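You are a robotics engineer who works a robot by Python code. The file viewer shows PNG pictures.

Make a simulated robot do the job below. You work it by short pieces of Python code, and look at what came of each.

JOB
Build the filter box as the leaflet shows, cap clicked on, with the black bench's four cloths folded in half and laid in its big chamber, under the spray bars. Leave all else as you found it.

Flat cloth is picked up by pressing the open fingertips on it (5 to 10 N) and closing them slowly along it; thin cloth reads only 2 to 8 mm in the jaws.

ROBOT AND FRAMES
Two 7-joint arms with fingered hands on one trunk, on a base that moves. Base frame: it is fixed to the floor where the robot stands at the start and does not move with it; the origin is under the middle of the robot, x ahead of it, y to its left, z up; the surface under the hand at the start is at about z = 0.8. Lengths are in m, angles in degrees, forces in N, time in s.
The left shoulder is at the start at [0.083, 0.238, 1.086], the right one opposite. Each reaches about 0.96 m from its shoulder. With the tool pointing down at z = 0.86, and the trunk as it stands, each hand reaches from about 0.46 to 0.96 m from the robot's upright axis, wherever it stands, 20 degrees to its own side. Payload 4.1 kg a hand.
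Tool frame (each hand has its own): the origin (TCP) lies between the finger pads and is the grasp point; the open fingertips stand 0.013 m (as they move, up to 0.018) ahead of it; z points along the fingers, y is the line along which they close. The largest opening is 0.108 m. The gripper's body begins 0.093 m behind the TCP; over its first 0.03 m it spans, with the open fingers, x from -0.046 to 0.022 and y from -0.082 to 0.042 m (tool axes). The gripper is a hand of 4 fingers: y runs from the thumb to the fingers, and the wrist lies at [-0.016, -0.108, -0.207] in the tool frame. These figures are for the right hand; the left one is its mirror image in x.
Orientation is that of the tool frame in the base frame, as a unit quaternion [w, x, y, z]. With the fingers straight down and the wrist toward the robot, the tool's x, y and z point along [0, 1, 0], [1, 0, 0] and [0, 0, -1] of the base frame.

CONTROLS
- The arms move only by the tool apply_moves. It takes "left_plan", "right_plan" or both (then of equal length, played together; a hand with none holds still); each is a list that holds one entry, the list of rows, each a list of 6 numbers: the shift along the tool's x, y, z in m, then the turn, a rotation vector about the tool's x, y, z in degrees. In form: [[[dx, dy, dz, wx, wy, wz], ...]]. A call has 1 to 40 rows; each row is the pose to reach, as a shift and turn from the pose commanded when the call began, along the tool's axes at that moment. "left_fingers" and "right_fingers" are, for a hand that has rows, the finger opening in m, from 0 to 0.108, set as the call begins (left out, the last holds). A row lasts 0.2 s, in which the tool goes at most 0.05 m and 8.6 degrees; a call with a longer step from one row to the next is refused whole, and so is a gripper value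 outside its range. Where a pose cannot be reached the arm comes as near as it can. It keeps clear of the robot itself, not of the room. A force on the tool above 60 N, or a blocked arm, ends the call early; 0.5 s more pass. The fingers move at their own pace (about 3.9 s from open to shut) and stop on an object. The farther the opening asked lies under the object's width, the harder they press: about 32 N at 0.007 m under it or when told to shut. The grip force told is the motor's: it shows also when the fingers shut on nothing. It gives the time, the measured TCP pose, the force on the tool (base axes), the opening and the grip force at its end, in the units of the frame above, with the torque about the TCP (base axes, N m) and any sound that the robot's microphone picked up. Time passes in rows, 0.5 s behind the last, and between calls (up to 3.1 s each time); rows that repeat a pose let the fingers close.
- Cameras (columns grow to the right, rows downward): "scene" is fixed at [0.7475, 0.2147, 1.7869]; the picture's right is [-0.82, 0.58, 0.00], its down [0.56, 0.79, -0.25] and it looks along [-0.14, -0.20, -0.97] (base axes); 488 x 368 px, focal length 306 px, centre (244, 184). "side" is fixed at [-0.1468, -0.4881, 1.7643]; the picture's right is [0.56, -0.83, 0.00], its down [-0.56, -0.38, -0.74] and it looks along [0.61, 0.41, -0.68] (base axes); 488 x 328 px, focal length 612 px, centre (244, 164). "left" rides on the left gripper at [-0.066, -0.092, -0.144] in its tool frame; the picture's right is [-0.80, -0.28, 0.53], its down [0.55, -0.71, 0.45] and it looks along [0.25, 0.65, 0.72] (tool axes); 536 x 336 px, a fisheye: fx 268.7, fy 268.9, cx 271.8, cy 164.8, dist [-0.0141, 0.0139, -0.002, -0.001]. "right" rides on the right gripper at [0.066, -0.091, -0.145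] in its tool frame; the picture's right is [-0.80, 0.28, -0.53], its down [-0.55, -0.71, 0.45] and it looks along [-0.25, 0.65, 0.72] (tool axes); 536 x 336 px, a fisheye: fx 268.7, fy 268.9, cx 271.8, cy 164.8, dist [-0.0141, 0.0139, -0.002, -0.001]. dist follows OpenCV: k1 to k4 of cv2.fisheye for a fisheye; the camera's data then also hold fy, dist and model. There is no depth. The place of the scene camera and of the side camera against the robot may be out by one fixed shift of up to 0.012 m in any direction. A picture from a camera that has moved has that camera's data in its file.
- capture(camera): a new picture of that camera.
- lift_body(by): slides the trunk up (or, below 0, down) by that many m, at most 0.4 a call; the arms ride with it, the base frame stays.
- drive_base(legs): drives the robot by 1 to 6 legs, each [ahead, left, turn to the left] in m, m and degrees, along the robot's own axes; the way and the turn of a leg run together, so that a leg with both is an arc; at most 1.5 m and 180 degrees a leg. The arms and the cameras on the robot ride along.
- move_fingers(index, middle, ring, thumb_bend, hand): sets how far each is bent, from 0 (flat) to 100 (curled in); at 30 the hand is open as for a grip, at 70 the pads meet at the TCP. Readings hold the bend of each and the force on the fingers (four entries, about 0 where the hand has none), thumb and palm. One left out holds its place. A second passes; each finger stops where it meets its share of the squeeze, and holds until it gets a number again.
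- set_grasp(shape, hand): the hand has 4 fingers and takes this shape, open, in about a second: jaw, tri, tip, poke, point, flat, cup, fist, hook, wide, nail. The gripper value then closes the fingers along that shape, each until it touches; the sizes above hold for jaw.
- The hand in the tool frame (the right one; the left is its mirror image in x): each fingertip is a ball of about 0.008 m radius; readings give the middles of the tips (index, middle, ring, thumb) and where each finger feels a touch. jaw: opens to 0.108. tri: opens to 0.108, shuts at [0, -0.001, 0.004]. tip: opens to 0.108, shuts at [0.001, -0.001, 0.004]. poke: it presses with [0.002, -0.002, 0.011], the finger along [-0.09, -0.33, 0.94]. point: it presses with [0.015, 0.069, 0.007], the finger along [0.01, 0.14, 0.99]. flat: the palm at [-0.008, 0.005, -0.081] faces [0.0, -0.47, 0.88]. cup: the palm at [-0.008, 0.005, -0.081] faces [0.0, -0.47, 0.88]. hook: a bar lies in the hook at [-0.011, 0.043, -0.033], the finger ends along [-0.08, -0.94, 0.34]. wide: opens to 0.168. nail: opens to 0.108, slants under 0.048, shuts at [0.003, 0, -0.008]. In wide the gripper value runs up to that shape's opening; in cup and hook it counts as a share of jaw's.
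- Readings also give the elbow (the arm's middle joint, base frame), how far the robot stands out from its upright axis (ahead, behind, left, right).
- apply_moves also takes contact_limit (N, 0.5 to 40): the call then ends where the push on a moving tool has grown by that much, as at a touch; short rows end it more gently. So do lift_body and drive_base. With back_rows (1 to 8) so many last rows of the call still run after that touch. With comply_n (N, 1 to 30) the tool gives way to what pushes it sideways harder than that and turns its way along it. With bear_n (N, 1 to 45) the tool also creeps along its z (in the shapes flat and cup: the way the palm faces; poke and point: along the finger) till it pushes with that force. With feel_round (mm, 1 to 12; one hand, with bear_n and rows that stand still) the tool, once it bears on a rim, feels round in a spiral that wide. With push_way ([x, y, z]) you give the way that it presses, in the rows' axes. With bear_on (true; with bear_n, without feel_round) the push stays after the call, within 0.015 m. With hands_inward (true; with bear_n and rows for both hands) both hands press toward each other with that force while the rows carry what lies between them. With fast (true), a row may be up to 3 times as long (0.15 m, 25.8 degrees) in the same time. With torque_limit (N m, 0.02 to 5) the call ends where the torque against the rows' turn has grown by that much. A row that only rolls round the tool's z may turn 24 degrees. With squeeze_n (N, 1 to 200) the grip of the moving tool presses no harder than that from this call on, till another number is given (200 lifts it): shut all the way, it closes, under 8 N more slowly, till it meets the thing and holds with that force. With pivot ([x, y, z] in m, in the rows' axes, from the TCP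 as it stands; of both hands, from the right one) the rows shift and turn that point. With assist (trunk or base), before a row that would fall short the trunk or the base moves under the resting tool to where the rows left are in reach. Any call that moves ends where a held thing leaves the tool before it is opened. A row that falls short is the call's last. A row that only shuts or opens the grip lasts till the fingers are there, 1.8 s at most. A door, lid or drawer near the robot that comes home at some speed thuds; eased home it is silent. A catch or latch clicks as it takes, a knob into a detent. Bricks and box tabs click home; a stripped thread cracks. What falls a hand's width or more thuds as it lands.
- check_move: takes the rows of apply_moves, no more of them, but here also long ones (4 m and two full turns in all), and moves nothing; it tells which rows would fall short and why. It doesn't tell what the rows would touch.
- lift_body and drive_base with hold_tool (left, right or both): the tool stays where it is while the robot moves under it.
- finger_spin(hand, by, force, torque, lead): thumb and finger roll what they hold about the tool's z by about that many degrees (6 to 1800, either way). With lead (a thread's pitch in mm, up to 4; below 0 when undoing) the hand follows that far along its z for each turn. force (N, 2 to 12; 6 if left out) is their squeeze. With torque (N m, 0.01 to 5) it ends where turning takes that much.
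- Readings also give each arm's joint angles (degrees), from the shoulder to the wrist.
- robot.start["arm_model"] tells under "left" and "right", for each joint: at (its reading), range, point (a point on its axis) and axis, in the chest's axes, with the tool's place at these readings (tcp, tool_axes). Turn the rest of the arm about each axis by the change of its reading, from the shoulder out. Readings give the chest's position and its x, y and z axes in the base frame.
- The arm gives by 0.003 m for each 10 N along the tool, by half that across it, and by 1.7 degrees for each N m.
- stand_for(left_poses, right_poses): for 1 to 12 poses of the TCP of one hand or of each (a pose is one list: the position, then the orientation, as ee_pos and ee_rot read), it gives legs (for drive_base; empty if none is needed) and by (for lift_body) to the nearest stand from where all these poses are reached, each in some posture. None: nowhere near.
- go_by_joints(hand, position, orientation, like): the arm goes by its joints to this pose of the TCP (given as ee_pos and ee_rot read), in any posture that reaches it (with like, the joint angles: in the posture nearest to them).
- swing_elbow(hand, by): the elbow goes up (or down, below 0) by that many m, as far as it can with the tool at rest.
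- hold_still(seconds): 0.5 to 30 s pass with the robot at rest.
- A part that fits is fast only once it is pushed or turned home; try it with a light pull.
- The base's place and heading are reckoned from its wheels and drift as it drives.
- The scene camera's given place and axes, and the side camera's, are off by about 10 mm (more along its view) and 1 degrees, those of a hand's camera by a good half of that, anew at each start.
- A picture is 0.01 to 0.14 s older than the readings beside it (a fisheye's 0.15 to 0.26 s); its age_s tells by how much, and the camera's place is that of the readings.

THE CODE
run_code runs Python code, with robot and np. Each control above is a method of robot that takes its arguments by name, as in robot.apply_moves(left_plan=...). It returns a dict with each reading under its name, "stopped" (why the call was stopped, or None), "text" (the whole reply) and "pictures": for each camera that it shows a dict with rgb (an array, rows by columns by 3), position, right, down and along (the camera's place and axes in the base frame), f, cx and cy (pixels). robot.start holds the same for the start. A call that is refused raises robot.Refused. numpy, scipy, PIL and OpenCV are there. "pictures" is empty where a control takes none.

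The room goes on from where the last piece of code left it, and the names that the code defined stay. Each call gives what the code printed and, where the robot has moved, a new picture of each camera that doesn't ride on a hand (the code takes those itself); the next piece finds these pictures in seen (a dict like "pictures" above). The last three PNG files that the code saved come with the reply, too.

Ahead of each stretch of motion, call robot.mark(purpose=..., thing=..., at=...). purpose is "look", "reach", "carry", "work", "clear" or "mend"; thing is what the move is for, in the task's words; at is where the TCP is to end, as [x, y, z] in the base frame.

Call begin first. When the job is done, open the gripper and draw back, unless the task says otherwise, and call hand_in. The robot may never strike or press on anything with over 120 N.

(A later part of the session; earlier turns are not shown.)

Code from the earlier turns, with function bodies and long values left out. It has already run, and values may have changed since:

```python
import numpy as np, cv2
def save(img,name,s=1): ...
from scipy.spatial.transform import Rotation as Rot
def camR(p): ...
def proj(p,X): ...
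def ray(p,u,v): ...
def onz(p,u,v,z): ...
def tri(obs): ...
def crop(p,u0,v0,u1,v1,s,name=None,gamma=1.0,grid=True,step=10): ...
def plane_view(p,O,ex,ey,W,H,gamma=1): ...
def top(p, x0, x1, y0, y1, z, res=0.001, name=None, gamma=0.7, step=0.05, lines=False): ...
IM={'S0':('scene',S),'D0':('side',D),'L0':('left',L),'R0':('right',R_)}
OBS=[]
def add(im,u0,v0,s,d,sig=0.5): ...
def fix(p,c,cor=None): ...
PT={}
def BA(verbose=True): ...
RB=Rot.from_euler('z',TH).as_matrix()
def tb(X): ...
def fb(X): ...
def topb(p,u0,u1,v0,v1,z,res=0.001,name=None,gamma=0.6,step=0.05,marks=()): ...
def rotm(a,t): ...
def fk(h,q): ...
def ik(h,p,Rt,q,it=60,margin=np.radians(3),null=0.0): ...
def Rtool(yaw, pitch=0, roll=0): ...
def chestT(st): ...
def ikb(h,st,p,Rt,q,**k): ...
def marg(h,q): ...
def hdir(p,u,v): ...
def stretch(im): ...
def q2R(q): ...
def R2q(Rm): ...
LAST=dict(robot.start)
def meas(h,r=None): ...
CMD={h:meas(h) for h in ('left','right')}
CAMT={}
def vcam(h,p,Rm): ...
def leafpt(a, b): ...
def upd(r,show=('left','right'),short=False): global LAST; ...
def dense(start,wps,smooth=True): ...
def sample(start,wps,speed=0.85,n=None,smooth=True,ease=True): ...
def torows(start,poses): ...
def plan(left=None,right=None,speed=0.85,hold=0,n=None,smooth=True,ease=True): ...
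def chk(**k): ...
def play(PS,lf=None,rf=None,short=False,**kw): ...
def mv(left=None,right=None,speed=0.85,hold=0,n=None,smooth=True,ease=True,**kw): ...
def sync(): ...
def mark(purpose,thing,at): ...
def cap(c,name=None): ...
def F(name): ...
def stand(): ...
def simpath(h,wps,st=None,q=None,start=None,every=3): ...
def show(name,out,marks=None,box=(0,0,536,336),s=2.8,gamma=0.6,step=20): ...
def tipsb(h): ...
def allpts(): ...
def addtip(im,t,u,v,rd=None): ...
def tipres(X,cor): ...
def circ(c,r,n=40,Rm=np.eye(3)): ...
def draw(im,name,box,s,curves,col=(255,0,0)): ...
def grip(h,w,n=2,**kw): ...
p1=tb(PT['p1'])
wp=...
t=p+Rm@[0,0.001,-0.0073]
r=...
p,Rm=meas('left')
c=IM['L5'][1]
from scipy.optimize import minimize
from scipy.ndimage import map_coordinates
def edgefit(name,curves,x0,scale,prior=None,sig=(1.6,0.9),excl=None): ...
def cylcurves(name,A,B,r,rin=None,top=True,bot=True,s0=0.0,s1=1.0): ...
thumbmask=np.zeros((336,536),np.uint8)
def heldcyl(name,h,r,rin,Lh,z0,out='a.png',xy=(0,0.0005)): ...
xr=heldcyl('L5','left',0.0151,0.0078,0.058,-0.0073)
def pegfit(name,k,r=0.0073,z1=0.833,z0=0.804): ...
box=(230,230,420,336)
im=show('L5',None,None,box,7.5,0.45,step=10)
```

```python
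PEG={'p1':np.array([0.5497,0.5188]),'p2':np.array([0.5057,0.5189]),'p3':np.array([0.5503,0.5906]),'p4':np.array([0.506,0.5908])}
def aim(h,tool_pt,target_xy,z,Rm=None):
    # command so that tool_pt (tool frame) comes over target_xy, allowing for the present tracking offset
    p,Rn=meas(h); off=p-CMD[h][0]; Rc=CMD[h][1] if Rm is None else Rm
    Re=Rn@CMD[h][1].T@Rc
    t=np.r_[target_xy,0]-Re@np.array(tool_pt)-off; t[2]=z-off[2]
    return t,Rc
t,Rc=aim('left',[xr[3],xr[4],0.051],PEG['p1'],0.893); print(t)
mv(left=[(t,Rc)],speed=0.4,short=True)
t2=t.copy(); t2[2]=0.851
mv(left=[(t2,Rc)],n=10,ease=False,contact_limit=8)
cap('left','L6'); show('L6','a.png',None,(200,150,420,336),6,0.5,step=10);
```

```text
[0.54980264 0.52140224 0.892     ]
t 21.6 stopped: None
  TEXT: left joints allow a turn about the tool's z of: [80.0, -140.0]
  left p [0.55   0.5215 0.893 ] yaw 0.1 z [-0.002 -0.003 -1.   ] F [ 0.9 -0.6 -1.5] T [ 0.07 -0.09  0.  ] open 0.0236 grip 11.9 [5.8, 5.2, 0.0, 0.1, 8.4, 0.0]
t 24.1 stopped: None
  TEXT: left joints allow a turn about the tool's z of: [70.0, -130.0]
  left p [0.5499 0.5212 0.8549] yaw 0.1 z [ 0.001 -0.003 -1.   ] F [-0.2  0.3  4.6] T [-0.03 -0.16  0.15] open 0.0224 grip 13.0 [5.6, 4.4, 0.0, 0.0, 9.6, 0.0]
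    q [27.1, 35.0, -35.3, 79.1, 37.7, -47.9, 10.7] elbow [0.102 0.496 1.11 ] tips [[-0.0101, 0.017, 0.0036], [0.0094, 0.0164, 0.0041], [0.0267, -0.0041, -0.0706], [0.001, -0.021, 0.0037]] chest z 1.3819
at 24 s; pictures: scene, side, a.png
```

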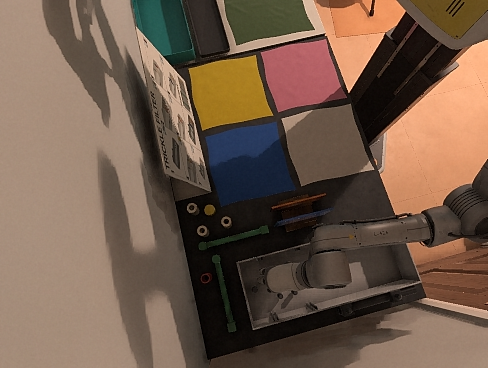

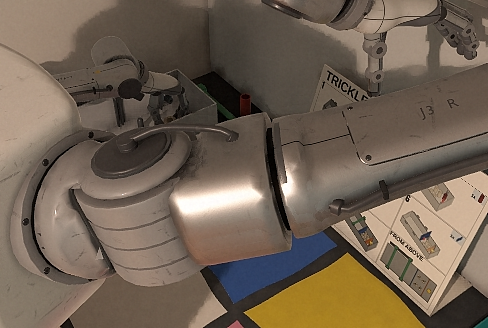

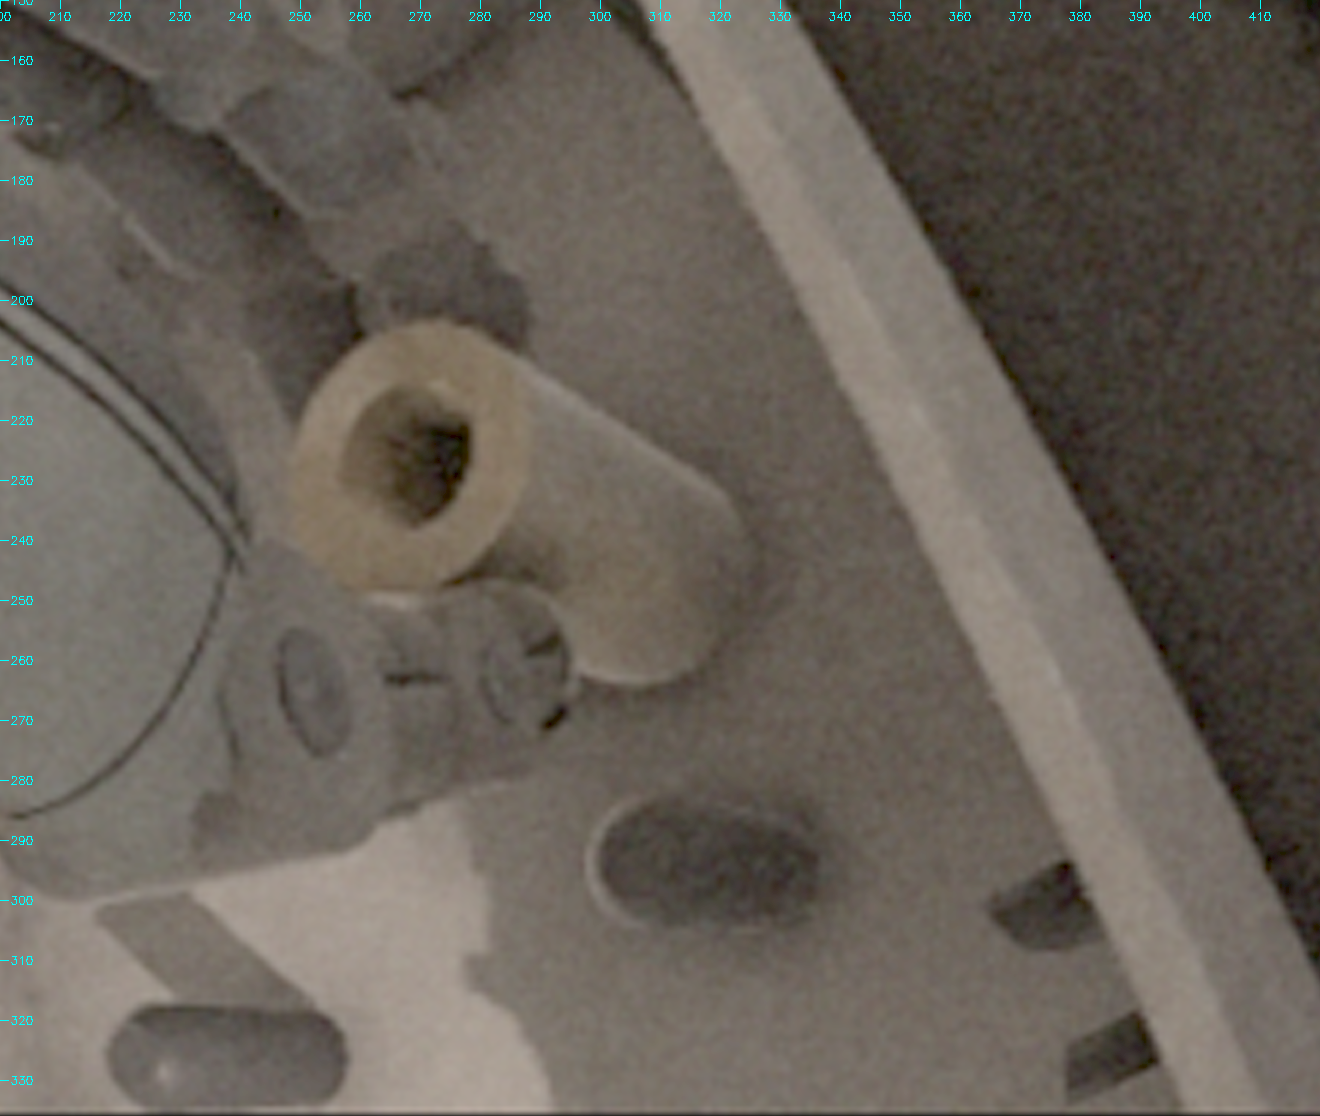

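```python
def toolray(h,u,v):
    c=fix(vcam(h,np.zeros(3),np.eye(3)),h); return tb(c['position']),tb(ray(c,u,v))
def onx(h,u,v,x):
    o,d=toolray(h,u,v); return (o+d*(x-o[0])/d[0]).round(4)
for nm,pts in {'open108':[(244,135)],'o56':[(244.5,135.5),(267,160)],'o23':[(250,146),(275,177)]}.items():
    print(nm,[onx('left',u,v,-0.019) for u,v in pts],[onx('left',u,v,-0.022) for u,v in pts])
for nm,pts in {'open108':[(252,274),(289,307)],'o56':[(252,279),(287,288)],'o23':[(253,266),(283,263)]}.items():
    print('thumb',nm,[onx('left',u,v,-0.007) for u,v in pts],[onx('left',u,v,-0.011) for u,v in pts])
c=CMD['left'][0].copy(); c[2]=0.8555
mark('clear','ring 1',[c[0],c[1],0.93])
play({'left':[(c,CMD['left'][1])]*2},lf=0.046,short=True)
rC=tb(PT['rC'])
def gpose(top,yaw,dz=-0.0073,off=(-0.001,0.0005)):
    Rg=Rtool(yaw); return top+[0,0,dz]-Rg@[off[0],off[1],0],Rg
g,Rg=gpose(rC,0)
mark('reach','ring 2',g)
mv(left=[([c[0],c[1],0.90],Rtool(0)),([c[0]+0.01,c[1]-0.02,0.94],Rtool(0)),([g[0]-0.01,g[1]+0.02,0.94],Rg),([g[0],g[1],0.90],Rg)],hold=1)
cap('left','L7'); show('L7','a.png',{**allpts(),**tipsb('left')});
```

```text
open108 [array([-0.019 ,  0.051 , -0.0347])] [array([-0.022 ,  0.0427, -0.0413])]
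o56 [array([-0.019 ,  0.0509, -0.0341]), array([-0.019 ,  0.0432, -0.011 ])] [array([-0.022 ,  0.0426, -0.0408]), array([-0.022 ,  0.0353, -0.0191])]
o23 [array([-0.019 ,  0.0427, -0.0311]), array([-0.019 ,  0.0286, -0.0084])] [array([-0.022 ,  0.0349, -0.038 ]), array([-0.022 ,  0.0217, -0.0167])]
thumb open108 [array([-0.007 , -0.0417, -0.0467]), array([-0.007 , -0.0565, -0.0232])] [array([-0.011 , -0.0444, -0.0529]), array([-0.011 , -0.0582, -0.0311])]
thumb o56 [array([-0.007 , -0.0443, -0.0477]), array([-0.007 , -0.0457, -0.0186])] [array([-0.011 , -0.0468, -0.0539]), array([-0.011 , -0.0481, -0.0268])]
thumb o23 [array([-0.007 , -0.0373, -0.0441]), array([-0.007 , -0.0299, -0.0134])] [array([-0.011 , -0.0403, -0.0506]), array([-0.011 , -0.0334, -0.0219])]
t 25.0 stopped: None
  TEXT: left joints allow a turn about the tool's z of: [70.0, -130.0]
  left p [0.5495 0.5208 0.8565] yaw 0.1 z [-0.002 -0.003 -1.   ] F [ 1.4 -0.5 -0.8] T [ 0.03 -0.05  0.1 ] open 0.0277 grip 0.0 [0.0, 0.1, 0.1, 0.0, 0.0, 0.1]
t 28.3 stopped: None
  TEXT: left joints allow a turn about the tool's z of: [70.0, -100.0]
  left p [0.6503 0.3425 0.9009] yaw 0.1 z [-0.004 -0.002 -1.   ] F [ 0.5 -0.2 -1.2] T [ 0.08 -0.15  0.25] open 0.0452 grip 0.0 [0.0, 0.0, 0.0, 0.1, 0.0, 0.0]
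    q [37.1, 18.3, -41.6, 76.5, 22.2, -58.5, 26.8] elbow [0.202 0.409 1.104] tips [[-0.0091, 0.0312, 0.0051], [0.0091, 0.0314, 0.0049], [0.027, -0.0075, -0.06], [0.0031, -0.0317, 0.0031]] chest z 1.3818
at 28 s; pictures: scene, side, a.png
```

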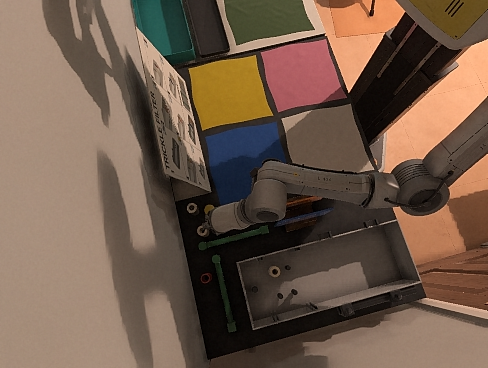

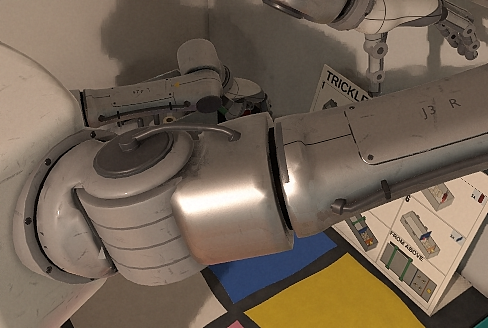

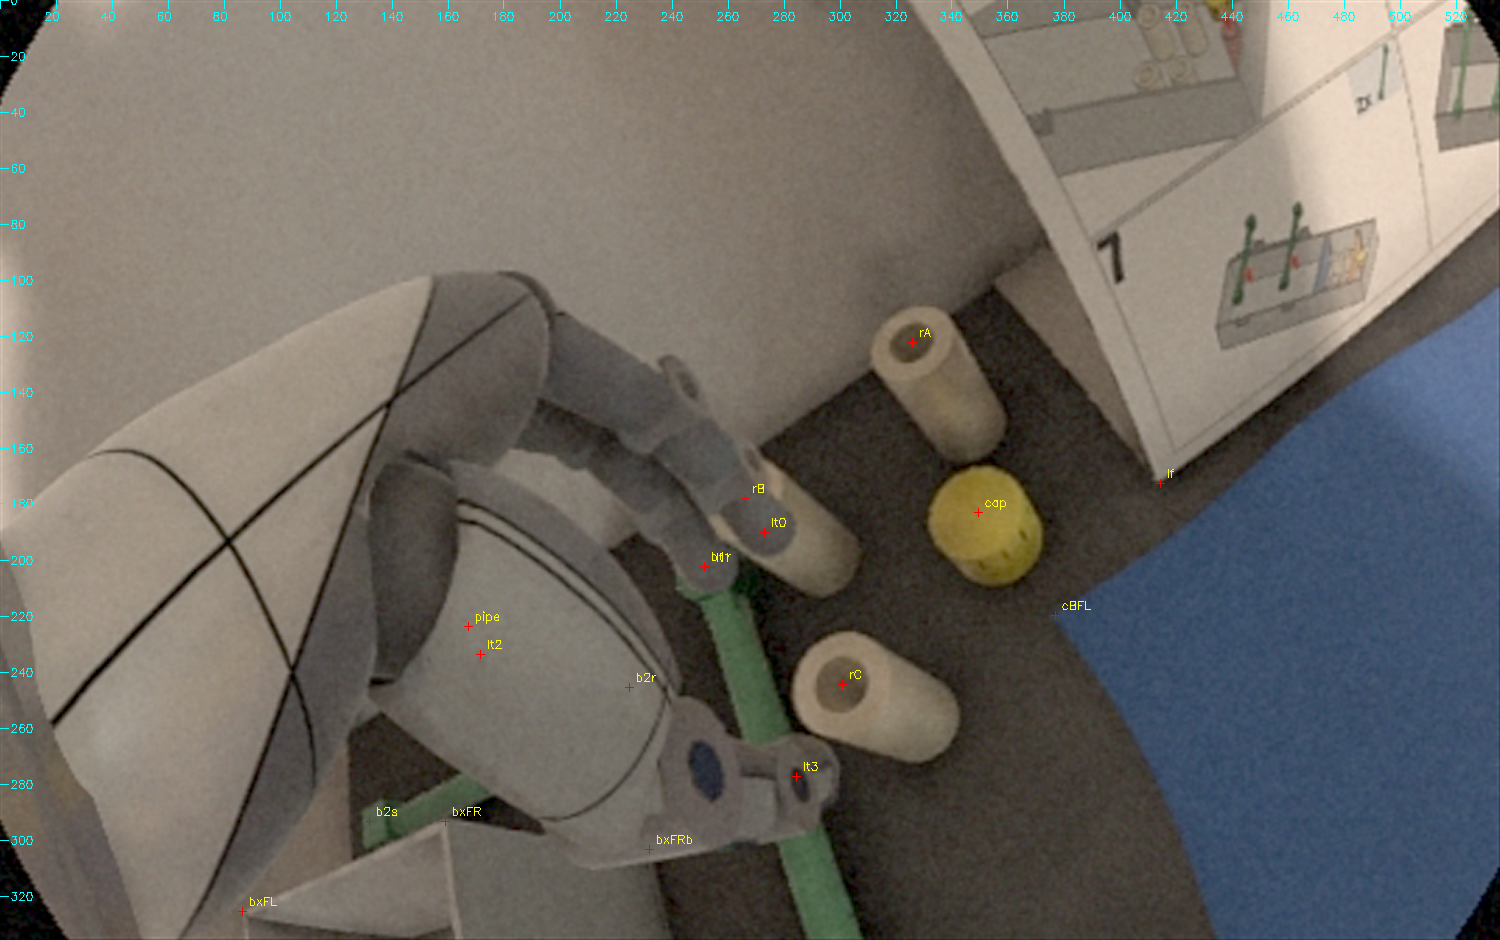

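```python
mv(left=[(g,Rg)],speed=0.45,short=True)
grip('left',0.018,n=2,short=True)
print(LAST['left_fingertips'])
assert LAST['left_finger_force']>5 and LAST['left_opening']>0.018
t=PEG['p3']+[0,0.002]
mark('carry','ring 2',[t[0],t[1],0.856])
mv(left=[([g[0],g[1],0.93],Rg),([g[0]-0.015,g[1]+0.04,0.985],Rg),([t[0]+0.005,t[1]-0.025,0.985],Rg),([t[0],t[1],0.95],Rg),([t[0],t[1],0.905],Rg)],hold=1)
cap('left','L8')
xr=heldcyl('L8','left',0.0151,0.0078,0.058,-0.0073,'b.png',(-0.002,0.0005))
show('L8','a.png',{**allpts(),**tipsb('left')});
```

```text
t 29.3 stopped: None
  TEXT: left joints allow a turn about the tool's z of: [60.0, -90.0]
  left p [0.65   0.3427 0.853 ] yaw 0.1 z [-0.004 -0.002 -1.   ] F [ 0.5  0.6 -1.7] T [-0.07 -0.38  0.07] open 0.0452 grip 0.0 [0.1, 0.0, 0.1, 0.1, 0.0, 0.0]
t 30.8 stopped: None
  TEXT: left joints allow a turn about the tool's z of: [60.0, -90.0]
  left p [0.6498 0.3429 0.8531] yaw 0.1 z [-0.004 -0.002 -1.   ] F [ 0.5  0.7 -1.9] T [-0.08 -0.38  0.06] open 0.0198 grip 12.9 [9.4, 8.0, 0.0, 0.1, 17.4, 0.0]
[[-0.0096, 0.0166, 0.0043], [0.0101, 0.0174, 0.0044], [0.0274, -0.0062, -0.0661], [0.0013, -0.0192, 0.0027]]
t 34.6 stopped: None
  TEXT: left joints allow a turn about the tool's z of: [60.0, -130.0]
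  left p [0.5492 0.5926 0.9059] yaw 0.0 z [ 0.001 -0.003 -1.   ] F [ 0.6 -1.2 -1.3] T [ 0.25 -0.25  0.23] open 0.0217 grip 15.9 [6.8, 6.8, 0.0, 0.0, 11.9, 0.1]
    q [30.0, 39.9, -29.3, 77.8, 47.7, -52.1, 1.5] elbow [0.105 0.525 1.14 ] tips [[-0.0089, 0.0168, 0.0041], [0.0097, 0.0174, 0.0033], [0.027, -0.0039, -0.0708], [0.0007, -0.0202, 0.0034]] chest z 1.3811
top [-0.0013  0.0002 -0.0068] bottom xy [-0.0002 -0.0005] score 24.6
at 35 s; pictures: scene, side, b.png, a.png
```

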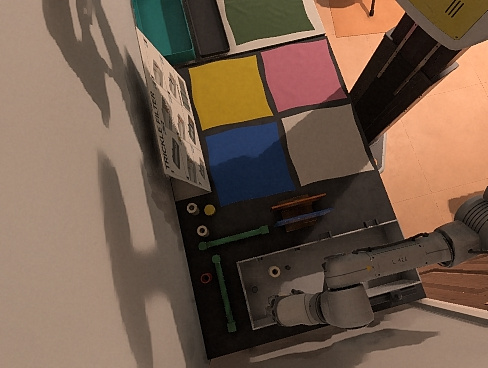

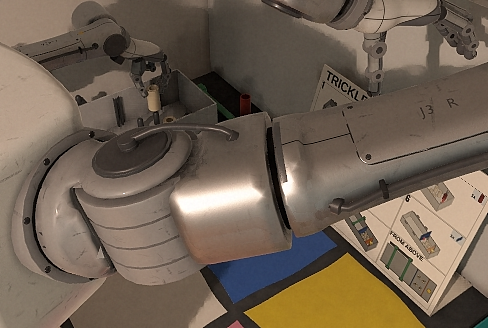

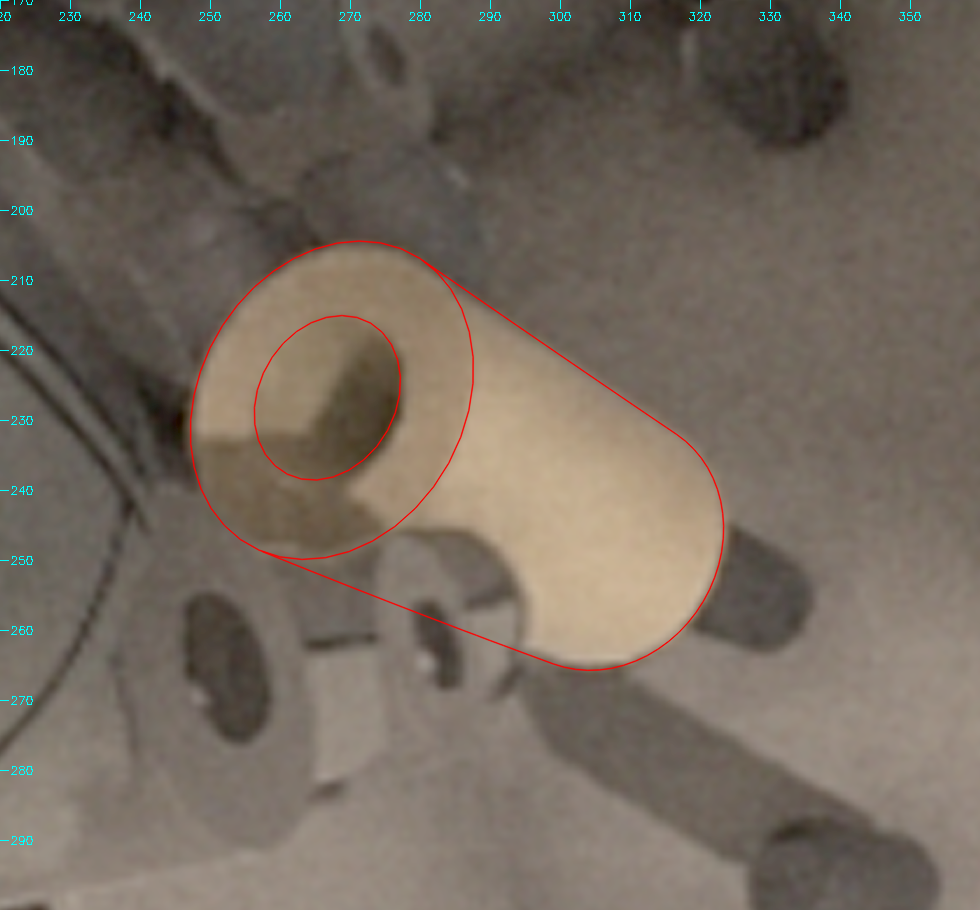

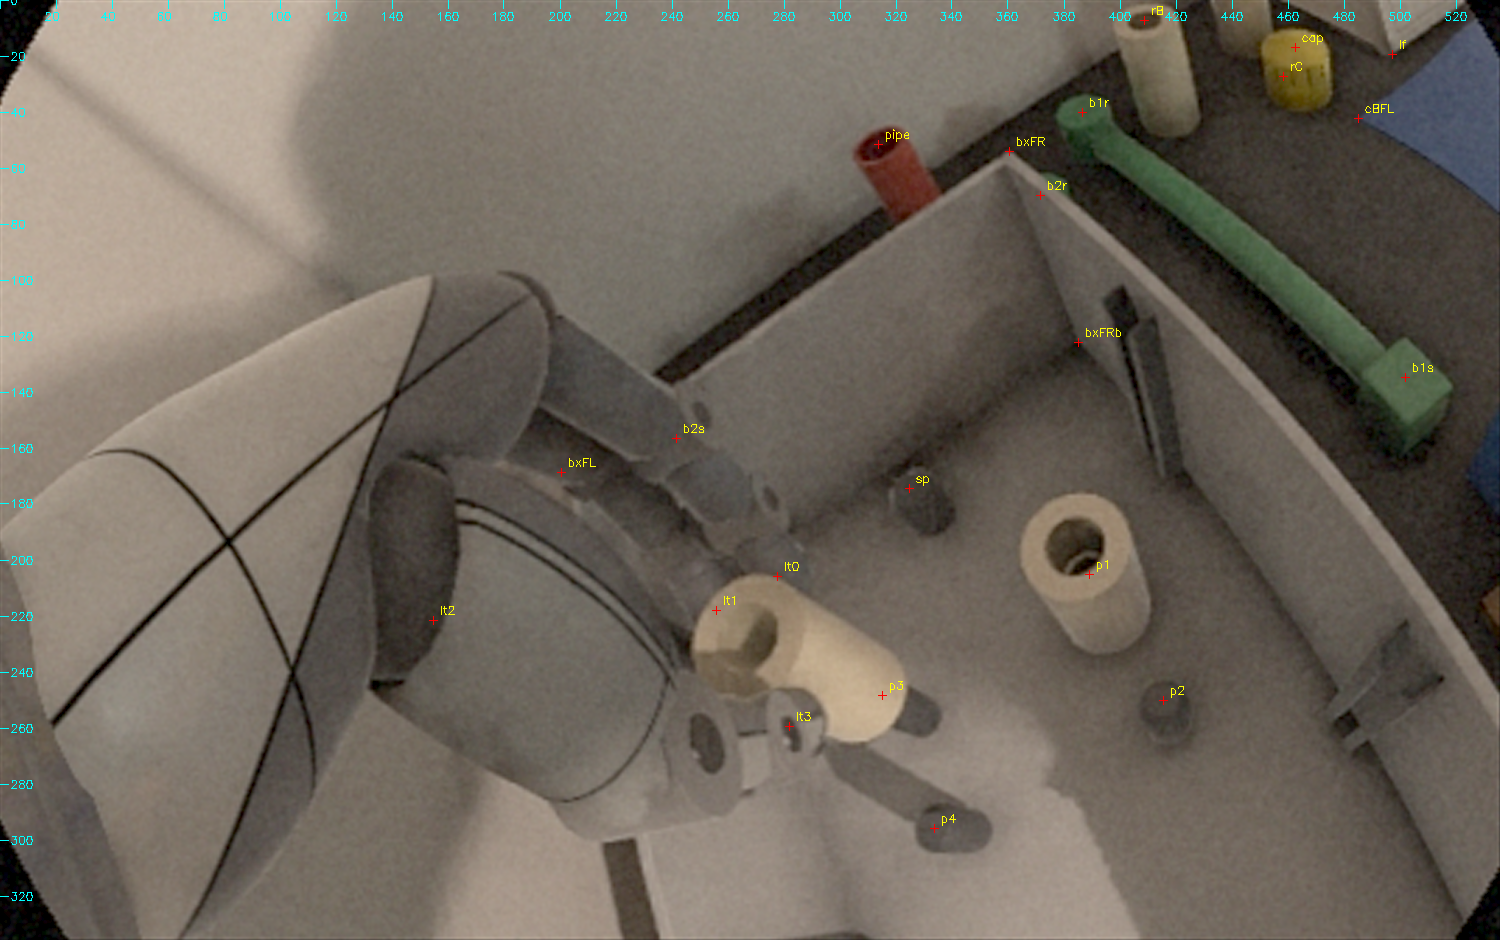

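```python
t,Rc=aim('left',[xr[3],xr[4],0.051],PEG['p3'],0.893)
mv(left=[(t,Rc)],speed=0.4,short=True)
t2=t.copy(); t2[2]=0.866
mv(left=[(t2,Rc)],n=6,ease=False,contact_limit=8,hold=2,short=True)
t2[2]=0.848
mv(left=[(t2,Rc)],n=6,ease=False,contact_limit=12)
cap('left','L9'); xr2=heldcyl('L9','left',0.0151,0.0078,0.058,-0.0073,'b.png',(-0.001,0.0005))
```

```text
t 35.5 stopped: None
  TEXT: left joints allow a turn about the tool's z of: [50.0, -130.0]
  left p [0.5516 0.5907 0.8926] yaw 0.0 z [ 0.001 -0.003 -1.   ] F [-0.  -0.8 -1.8] T [ 0.14 -0.32  0.15] open 0.0213 grip 15.4 [8.4, 8.0, 0.1, 0.1, 14.9, 0.0]
t 37.6 stopped: None
  TEXT: left joints allow a turn about the tool's z of: [50.0, -120.0]
  left p [0.5513 0.5907 0.8669] yaw 0.0 z [ 0.001 -0.003 -1.   ] F [-0.6  1.6 -1.5] T [-0.25 -0.23 -0.07] open 0.0205 grip 12.8 [6.3, 6.4, 0.0, 0.1, 12.4, 0.0]
t 39.5 stopped: stopped in row 6 (left hand): the force on the tool changed by as much as was asked; the commanded pose now lies on the row's line, as far along as the tool got
  TEXT: left joints allow a turn about the tool's z of: [40.0, -120.0] | stopped in row 6 (left hand): the force on the tool changed by as much as was asked; the commanded pose now lies on the row's line, as far along as the tool got
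  left p [0.5514 0.5915 0.856 ] yaw 0.1 z [ 0.003  0.001 -1.   ] F [-2.3  0.3  1.7] T [-0.15 -0.38  0.1 ] open 0.022 grip 14.4 [7.6, 7.1, 0.0, 0.0, 13.8, 0.1]
    q [30.2, 36.3, -30.8, 69.6, 47.8, -46.0, -2.5] elbow [0.117 0.507 1.127] tips [[-0.0097, 0.0162, 0.0041], [0.0097, 0.0176, 0.0037], [0.027, -0.0039, -0.0708], [0.0009, -0.0213, 0.0017]] chest z 1.3811
top [-0.0007 -0.0002 -0.0069] bottom xy [-0.0005 -0.0009] score 23.4
at 39 s; pictures: scene, side, b.png
```

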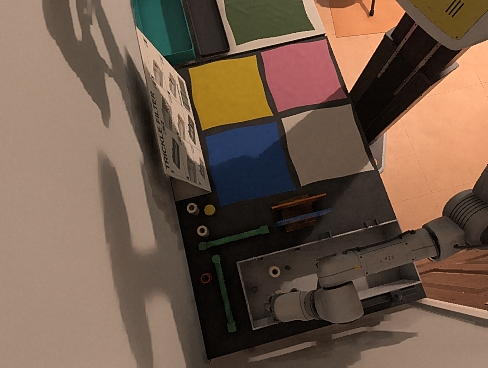

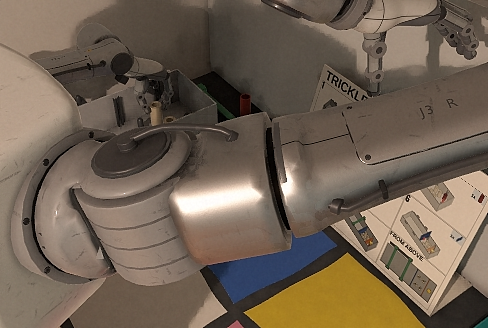

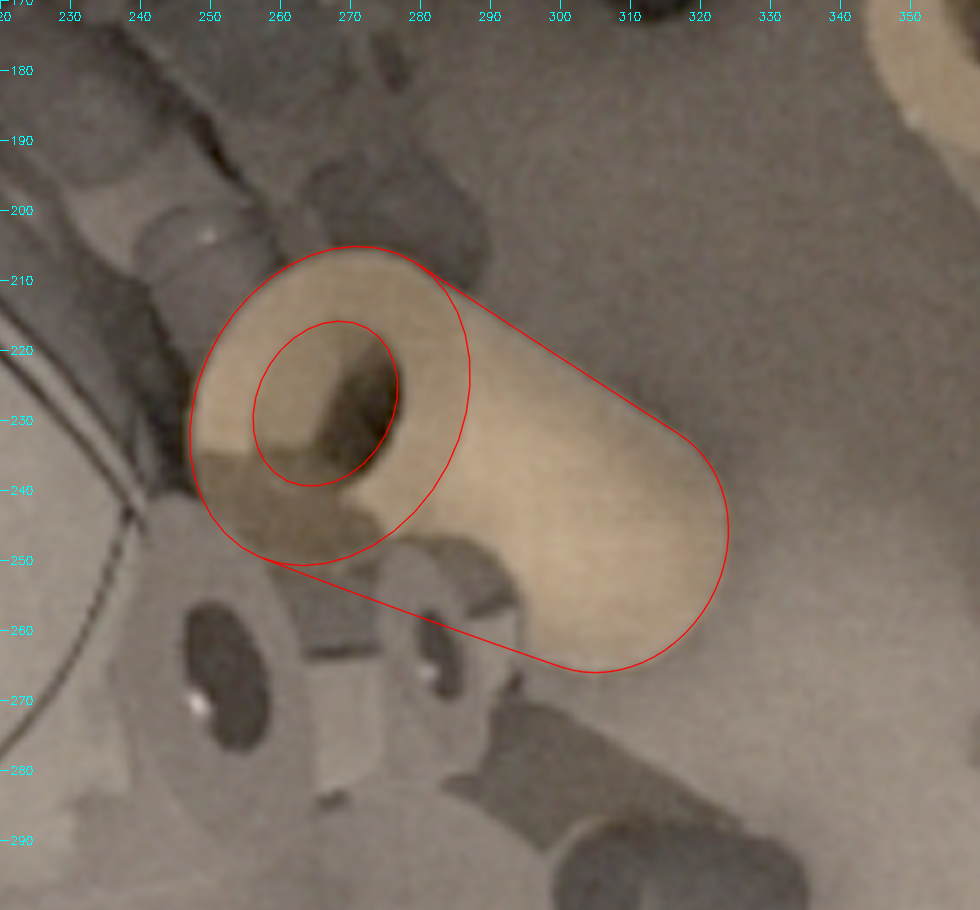

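```python
c=CMD['left'][0].copy()
mark('clear','ring 2',[c[0],c[1],0.93])
grip('left',0.042,n=1,short=True)
rB=tb(PT['rB']); g,Rg=gpose(rB,5,dz=-0.0055)
mark('reach','ring 3',g)
wp=[([c[0],c[1],0.905],Rtool(0)),([c[0]+0.015,c[1]-0.03,0.94],Rtool(0)),([g[0]-0.03,g[1]+0.04,0.94],Rg),([g[0],g[1],0.90],Rg)]
chk(left=wp+[(g,Rg)])
mv(left=wp,hold=1)
cap('left','L10'); show('L10','a.png',{**allpts(),**tipsb('left')})
for p,pts in ((F('D0'),[(208.5,10),(210,65)]),(F('L0'),[(160,12),(200,51)]),(F('L8'),[(20,23),(110,94)]),(F('L5'),[(5,70),(80,125)])):
    for u,v in pts:
        o,d=hdir(p,u,v); print([ (uu,float(round(o[1]+d[1]*(uu-o[0])/d[0],4))) for uu in (0.80,0.81,0.82)])
```

```text
t 41.0 stopped: None
  TEXT: left joints allow a turn about the tool's z of: [40.0, -120.0]
  left p [0.5513 0.5911 0.8547] yaw 0.1 z [ 0.003 -0.002 -1.   ] F [-0.9 -0.4 -0.6] T [-0.07 -0.39  0.11] open 0.0429 grip 0.1 [0.0, 0.0, 0.0, 0.0, 0.0, 0.0]
12 rows: every row is in reach
left fingertips at the last pose, as now bent (base frame): [[0.827, 0.054, 0.848], [0.833, 0.072, 0.848], [0.803, 0.099, 0.912], [0.776, 0.081, 0.849]]
t 44.5 stopped: None
  TEXT: left joints allow a turn about the tool's z of: [30.0, -50.0]
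  left p [0.7265 0.3504 0.8987] yaw 4.7 z [-0.001 -0.002 -1.   ] F [-0.  -0.2 -0.3] T [ 0.04 -0.34 -0.02] open 0.0429 grip 0.0 [0.0, 0.0, 0.1, 0.0, 0.0, 0.0]
    q [48.2, 9.7, -39.2, 51.9, 23.1, -50.4, 25.2] elbow [0.273 0.36  1.145] tips [[-0.0101, 0.0283, 0.0044], [0.0086, 0.0292, 0.0033], [0.0271, -0.008, -0.0604], [0.0012, -0.0281, 0.0026]] chest z 1.3811
[(0.8, 0.7251), (0.81, 0.7411), (0.82, 0.7571)]
[(0.8, 0.7294), (0.81, 0.7455), (0.82, 0.7615)]
[(0.8, 0.7333), (0.81, 0.7398), (0.82, 0.7462)]
[(0.8, 0.7346), (0.81, 0.7411), (0.82, 0.7476)]
[(0.8, 0.7242), (0.81, 0.7301), (0.82, 0.7361)]
[(0.8, 0.7266), (0.81, 0.7327), (0.82, 0.7387)]
[(0.8, 0.7239), (0.81, 0.7321), (0.82, 0.7403)]
[(0.8, 0.7277), (0.81, 0.7361), (0.82, 0.7444)]
at 45 s; pictures: scene, side, a.png
```

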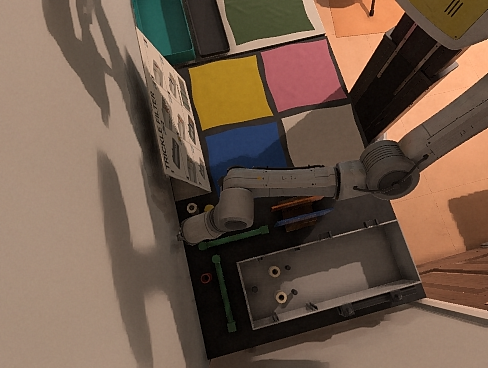

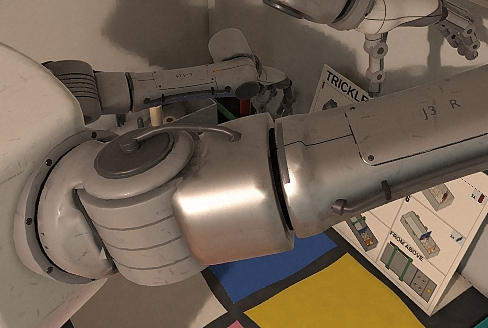

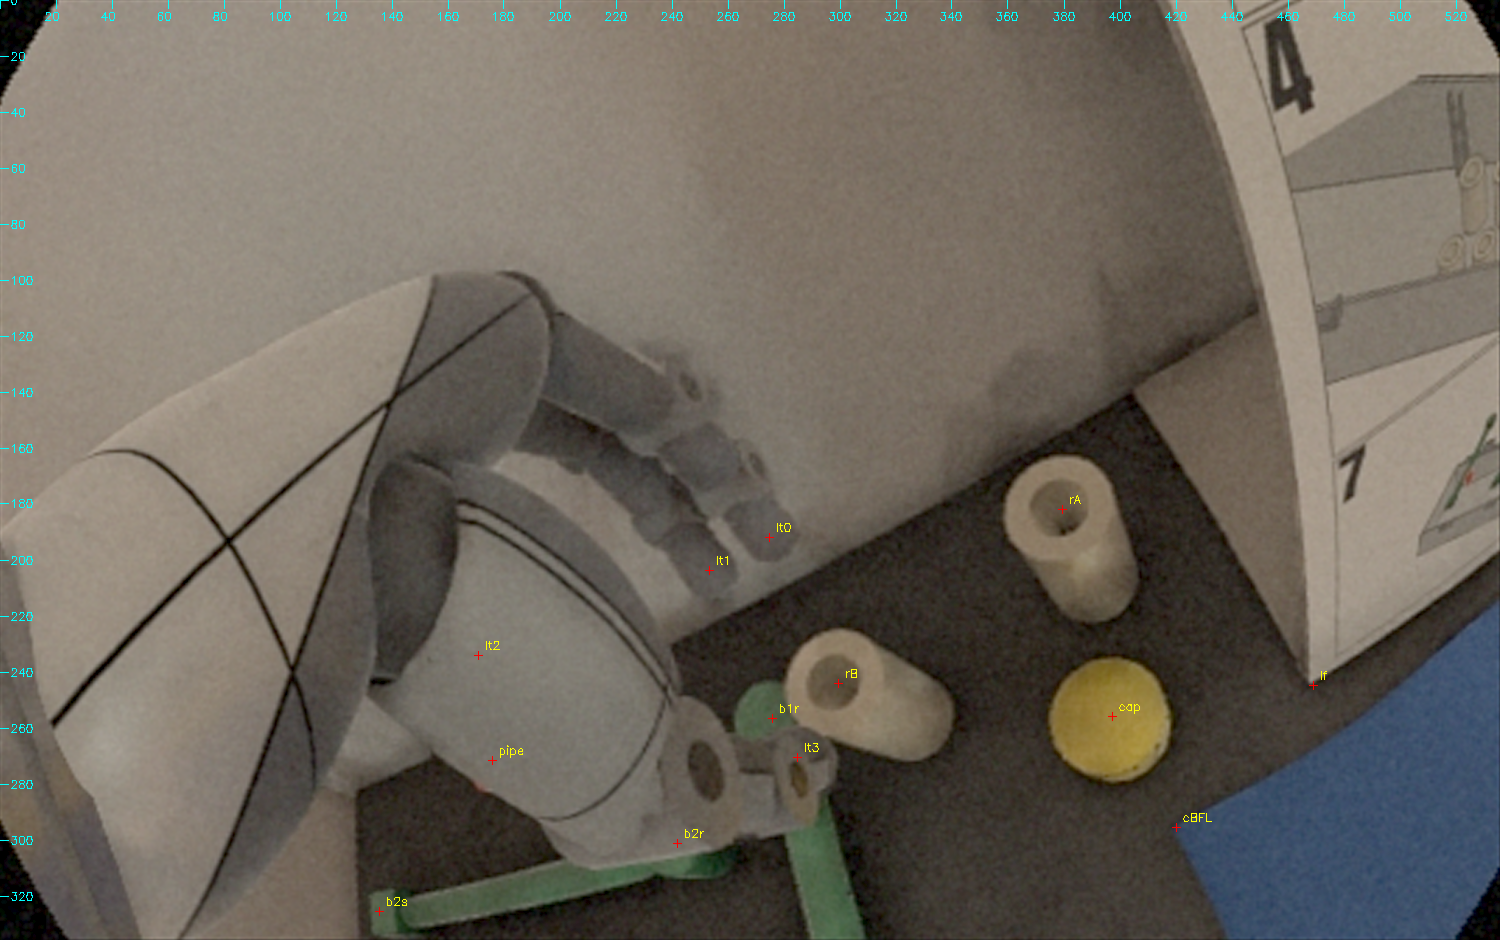

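```python
add('L10',0,0,2.8,dict(rB=(833,681),rA=(1057,507),cap=(1110,717),lf=(1312,683),cBFL=(1172,826)))
add('L7',0,0,2.8,dict(rC=(840,684),rA=(910,342),cap=(977,513),lf=(1159,482),cBFL=(1056,616),bxFR=(444,820),bxFL=(240,912)))
add('L8',0,0,2.8,dict(pipe=(877,144),bxFR=(1008,152),b1r=(1082,112),b1s=(1407,379),cBFL=(1360,119),lf=(1391,54),p2=(1163,703),p4=(934,829)))
BA()
for n in ['p1','p2','p3','p4','sp','rA','rB','cap','pipe','bxFR','bxFL']: print(n,np.round(tb(PT[n]),4),end='; ')
rB=tb(onz(F('L10'),833/2.8,681/2.8,0.8588)); print('\nlocal',rB)
g,Rg=gpose(rB,5,dz=-0.0055)
mv(left=[(g,Rg)],speed=0.45,short=True)
grip('left',0.018,n=2,short=True)
assert LAST['left_finger_force']>5 and LAST['left_opening']>0.018
t=PEG['p4']+[0,0.001]
mark('carry','ring 3',[t[0],t[1],0.869])
R0=Rtool(0)
mv(left=[([g[0]-0.005,g[1],0.925],Rg),([g[0]-0.04,g[1]+0.04,0.985],Rg),([t[0]+0.02,t[1]-0.03,0.985],R0),([t[0],t[1],0.95],R0),([t[0],t[1],0.905],R0)],hold=1)
cap('left','L11')
xr=heldcyl('L11','left',0.0151,0.0078,0.058,-0.005,'b.png',(-0.001,0.0005))
show('L11','a.png',{**allpts(),**tipsb('left')});
```

```text
scene [1.9 1.2 3.5] [-0.53 -0.3  -0.11]
side [-2.7  3.2 -5.4] [0.15 0.06 0.  ]
left [-0.3 -5.   8.8] [ 0.22 -0.44 -0.11]
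right [ 1.1 -0.7  1.8] [-0.27  0.09 -0.27]
rms 0.45862356074431965 [('L0', 'b1s', array([ 2.5, -1. ]))]
p1 [0.5498 0.5193 0.8375]; p2 [0.5059 0.5192 0.8373]; p3 [0.5506 0.5913 0.8378]; p4 [0.5057 0.5918 0.8376]; sp [0.6181 0.556  0.8265]; rA [0.7429 0.2765 0.8587]; rB [0.7272 0.3514 0.859 ]; cap [0.6932 0.289  0.8265]; pipe [0.7466 0.487  0.8667]; bxFR [0.6485 0.4661 0.9011]; bxFL [0.6485 0.647  0.9016]; 
local [0.72758574 0.35171706 0.8588    ]
t 45.7 stopped: None
  TEXT: left joints allow a turn about the tool's z of: [20.0, -40.0]
  left p [0.727  0.3524 0.8523] yaw 4.7 z [-0.001 -0.002 -1.   ] F [ 0.8 -0.6 -1.6] T [ 0.05 -0.1   0.19] open 0.0429 grip 0.0 [0.0, 0.0, 0.1, 0.1, 0.0, 0.0]
t 47.2 stopped: None
  TEXT: left joints allow a turn about the tool's z of: [20.0, -40.0]
  left p [0.7275 0.352  0.8519] yaw 4.7 z [-0.001 -0.002 -1.   ] F [ 0.7 -0.2 -1.6] T [ 0.   -0.12  0.14] open 0.0209 grip 18.0 [11.7, 10.6, 0.0, 0.0, 20.6, 0.0]
t 51.2 stopped: None
  TEXT: left joints allow a turn about the tool's z of: [80.0, -150.0]
  left p [0.5059 0.5908 0.9047] yaw 0.0 z [-0.006 -0.001 -1.   ] F [ 0.6  0.1 -1.8] T [ 0.08 -0.05 -0.09] open 0.0213 grip 14.8 [8.3, 7.4, 0.1, 0.0, 14.7, 0.1]
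    q [23.0, 41.0, -24.2, 86.0, 45.5, -55.2, 1.5] elbow [0.062 0.525 1.123] tips [[-0.0087, 0.0177, 0.0042], [0.0087, 0.0174, 0.003], [0.0263, -0.0047, -0.0703], [0.0008, -0.0189, 0.0025]] chest z 1.3809
top [-0.001   0.0028 -0.0051] bottom xy [0.0001 0.0002] score 22.1
at 51 s; pictures: scene, side, b.png, a.png
```

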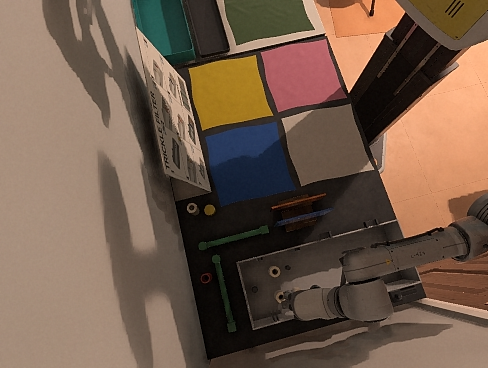

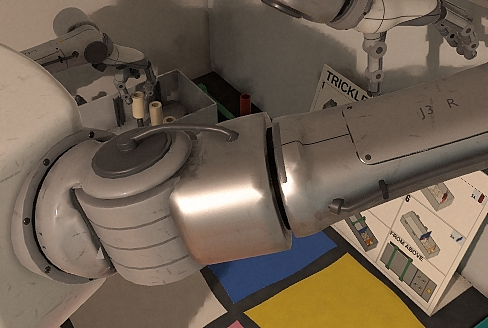

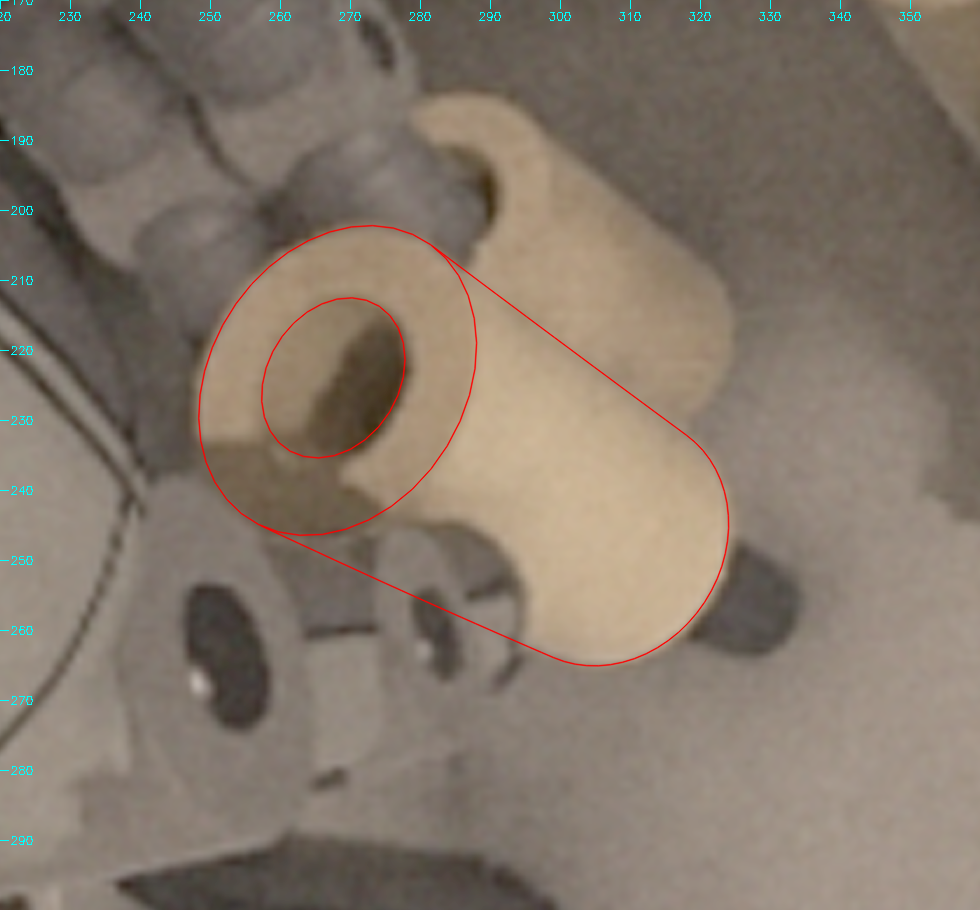

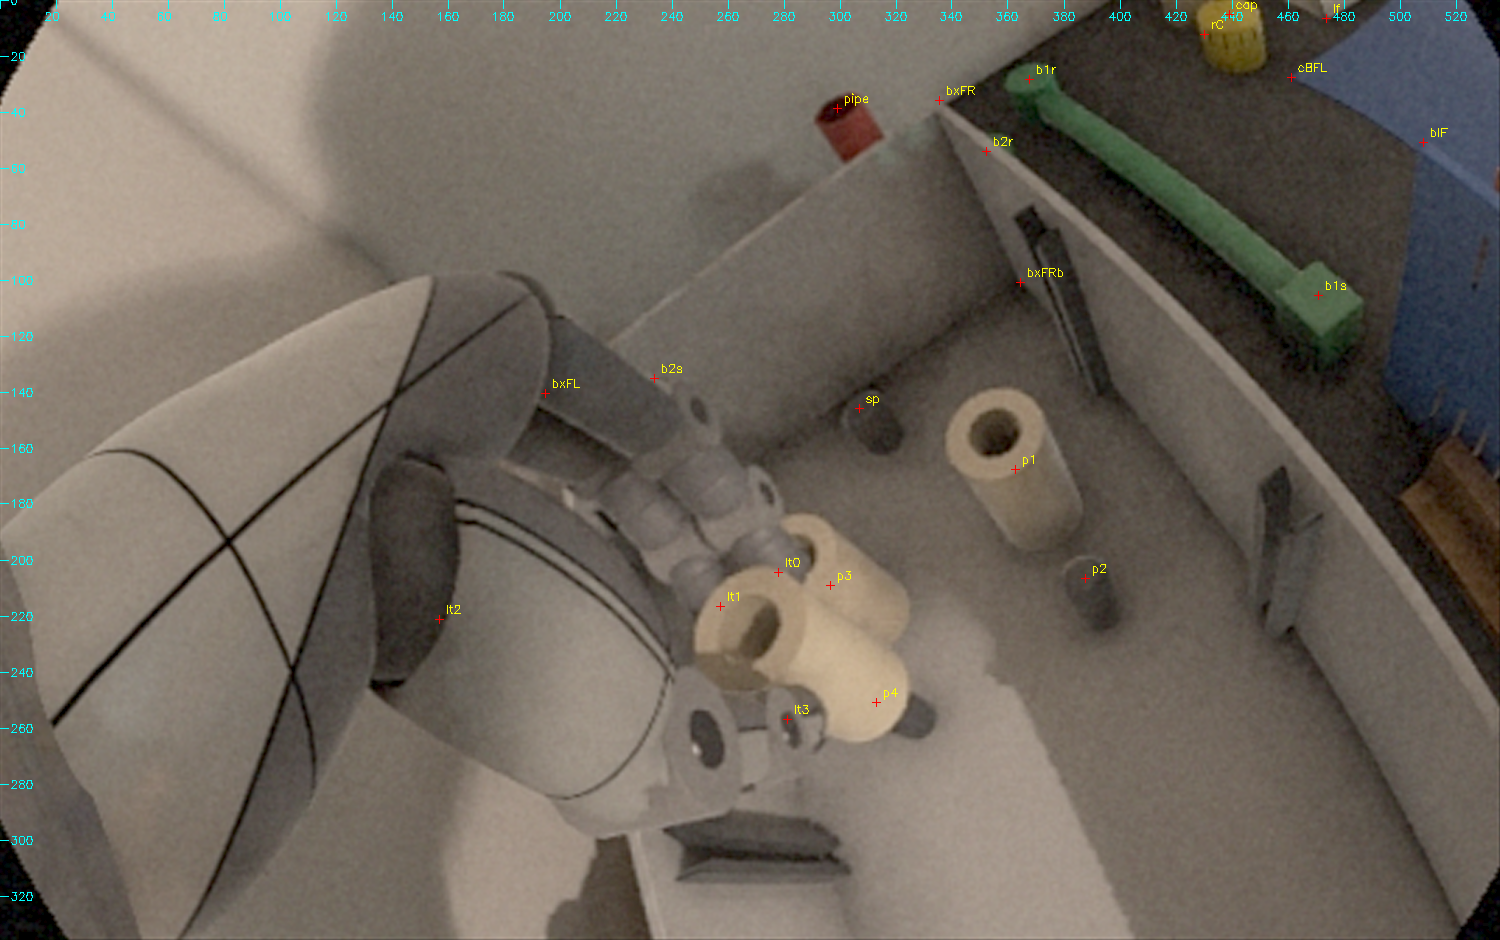

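```python
PEG={'p1':np.array([0.5498,0.5192]),'p2':np.array([0.5058,0.5192]),'p3':np.array([0.5502,0.5912]),'p4':np.array([0.5058,0.5913])}
t,Rc=aim('left',[-0.0005,-0.0004,0.051],PEG['p4'],0.893)
mv(left=[(t,Rc)],speed=0.4,short=True)
t2=t.copy(); t2[2]=0.867
r=mv(left=[(t2,Rc)],n=6,ease=False,contact_limit=8,short=True)
assert not r['stopped']
mark('clear','ring 3',[t2[0],t2[1],0.93])
grip('left',0.032,n=1,short=True)
cap('left','L12'); box=(200,150,420,336); im=show('L12',None,None,box,6,0.5,step=10)
save(draw(im,'L12',box,6,cylcurves('L12',np.r_[PEG['p4'],0.8625],np.r_[PEG['p4'],0.8045],0.0151,0.0078)+cylcurves('L12',np.r_[PEG['p1'],0.8625],np.r_[PEG['p1'],0.8045],0.0151,0.0078)),'a.png')
```

```text
t 51.9 stopped: None
  TEXT: left joints allow a turn about the tool's z of: [70.0, -150.0]
  left p [0.5068 0.5924 0.8926] yaw 0.0 z [-0.005 -0.004 -1.   ] F [-0.6  1.1 -2. ] T [-0.12 -0.34 -0.06] open 0.0209 grip 13.2 [7.0, 6.9, 0.1, 0.1, 13.0, 0.0]
t 53.6 stopped: None
  TEXT: left joints allow a turn about the tool's z of: [60.0, -140.0]
  left p [0.5062 0.5923 0.8662] yaw 0.0 z [-0.006 -0.001 -1.   ] F [ 0.4 -0.1 -0.9] T [ 0.03 -0.16  0.04] open 0.0217 grip 17.0 [8.3, 8.0, 0.0, 0.1, 15.4, 0.1]
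t 55.1 stopped: None
  TEXT: left joints allow a turn about the tool's z of: [60.0, -140.0]
  left p [0.5062 0.5923 0.8668] yaw 0.1 z [-0.006 -0.001 -1.   ] F [-0.2  0.2 -0.2] T [ 0.03 -0.16  0.05] open 0.0312 grip 0.1 [0.1, 1.3, 0.0, 0.1, 0.0, 0.0]
at 55 s; pictures: scene, side, a.png
```

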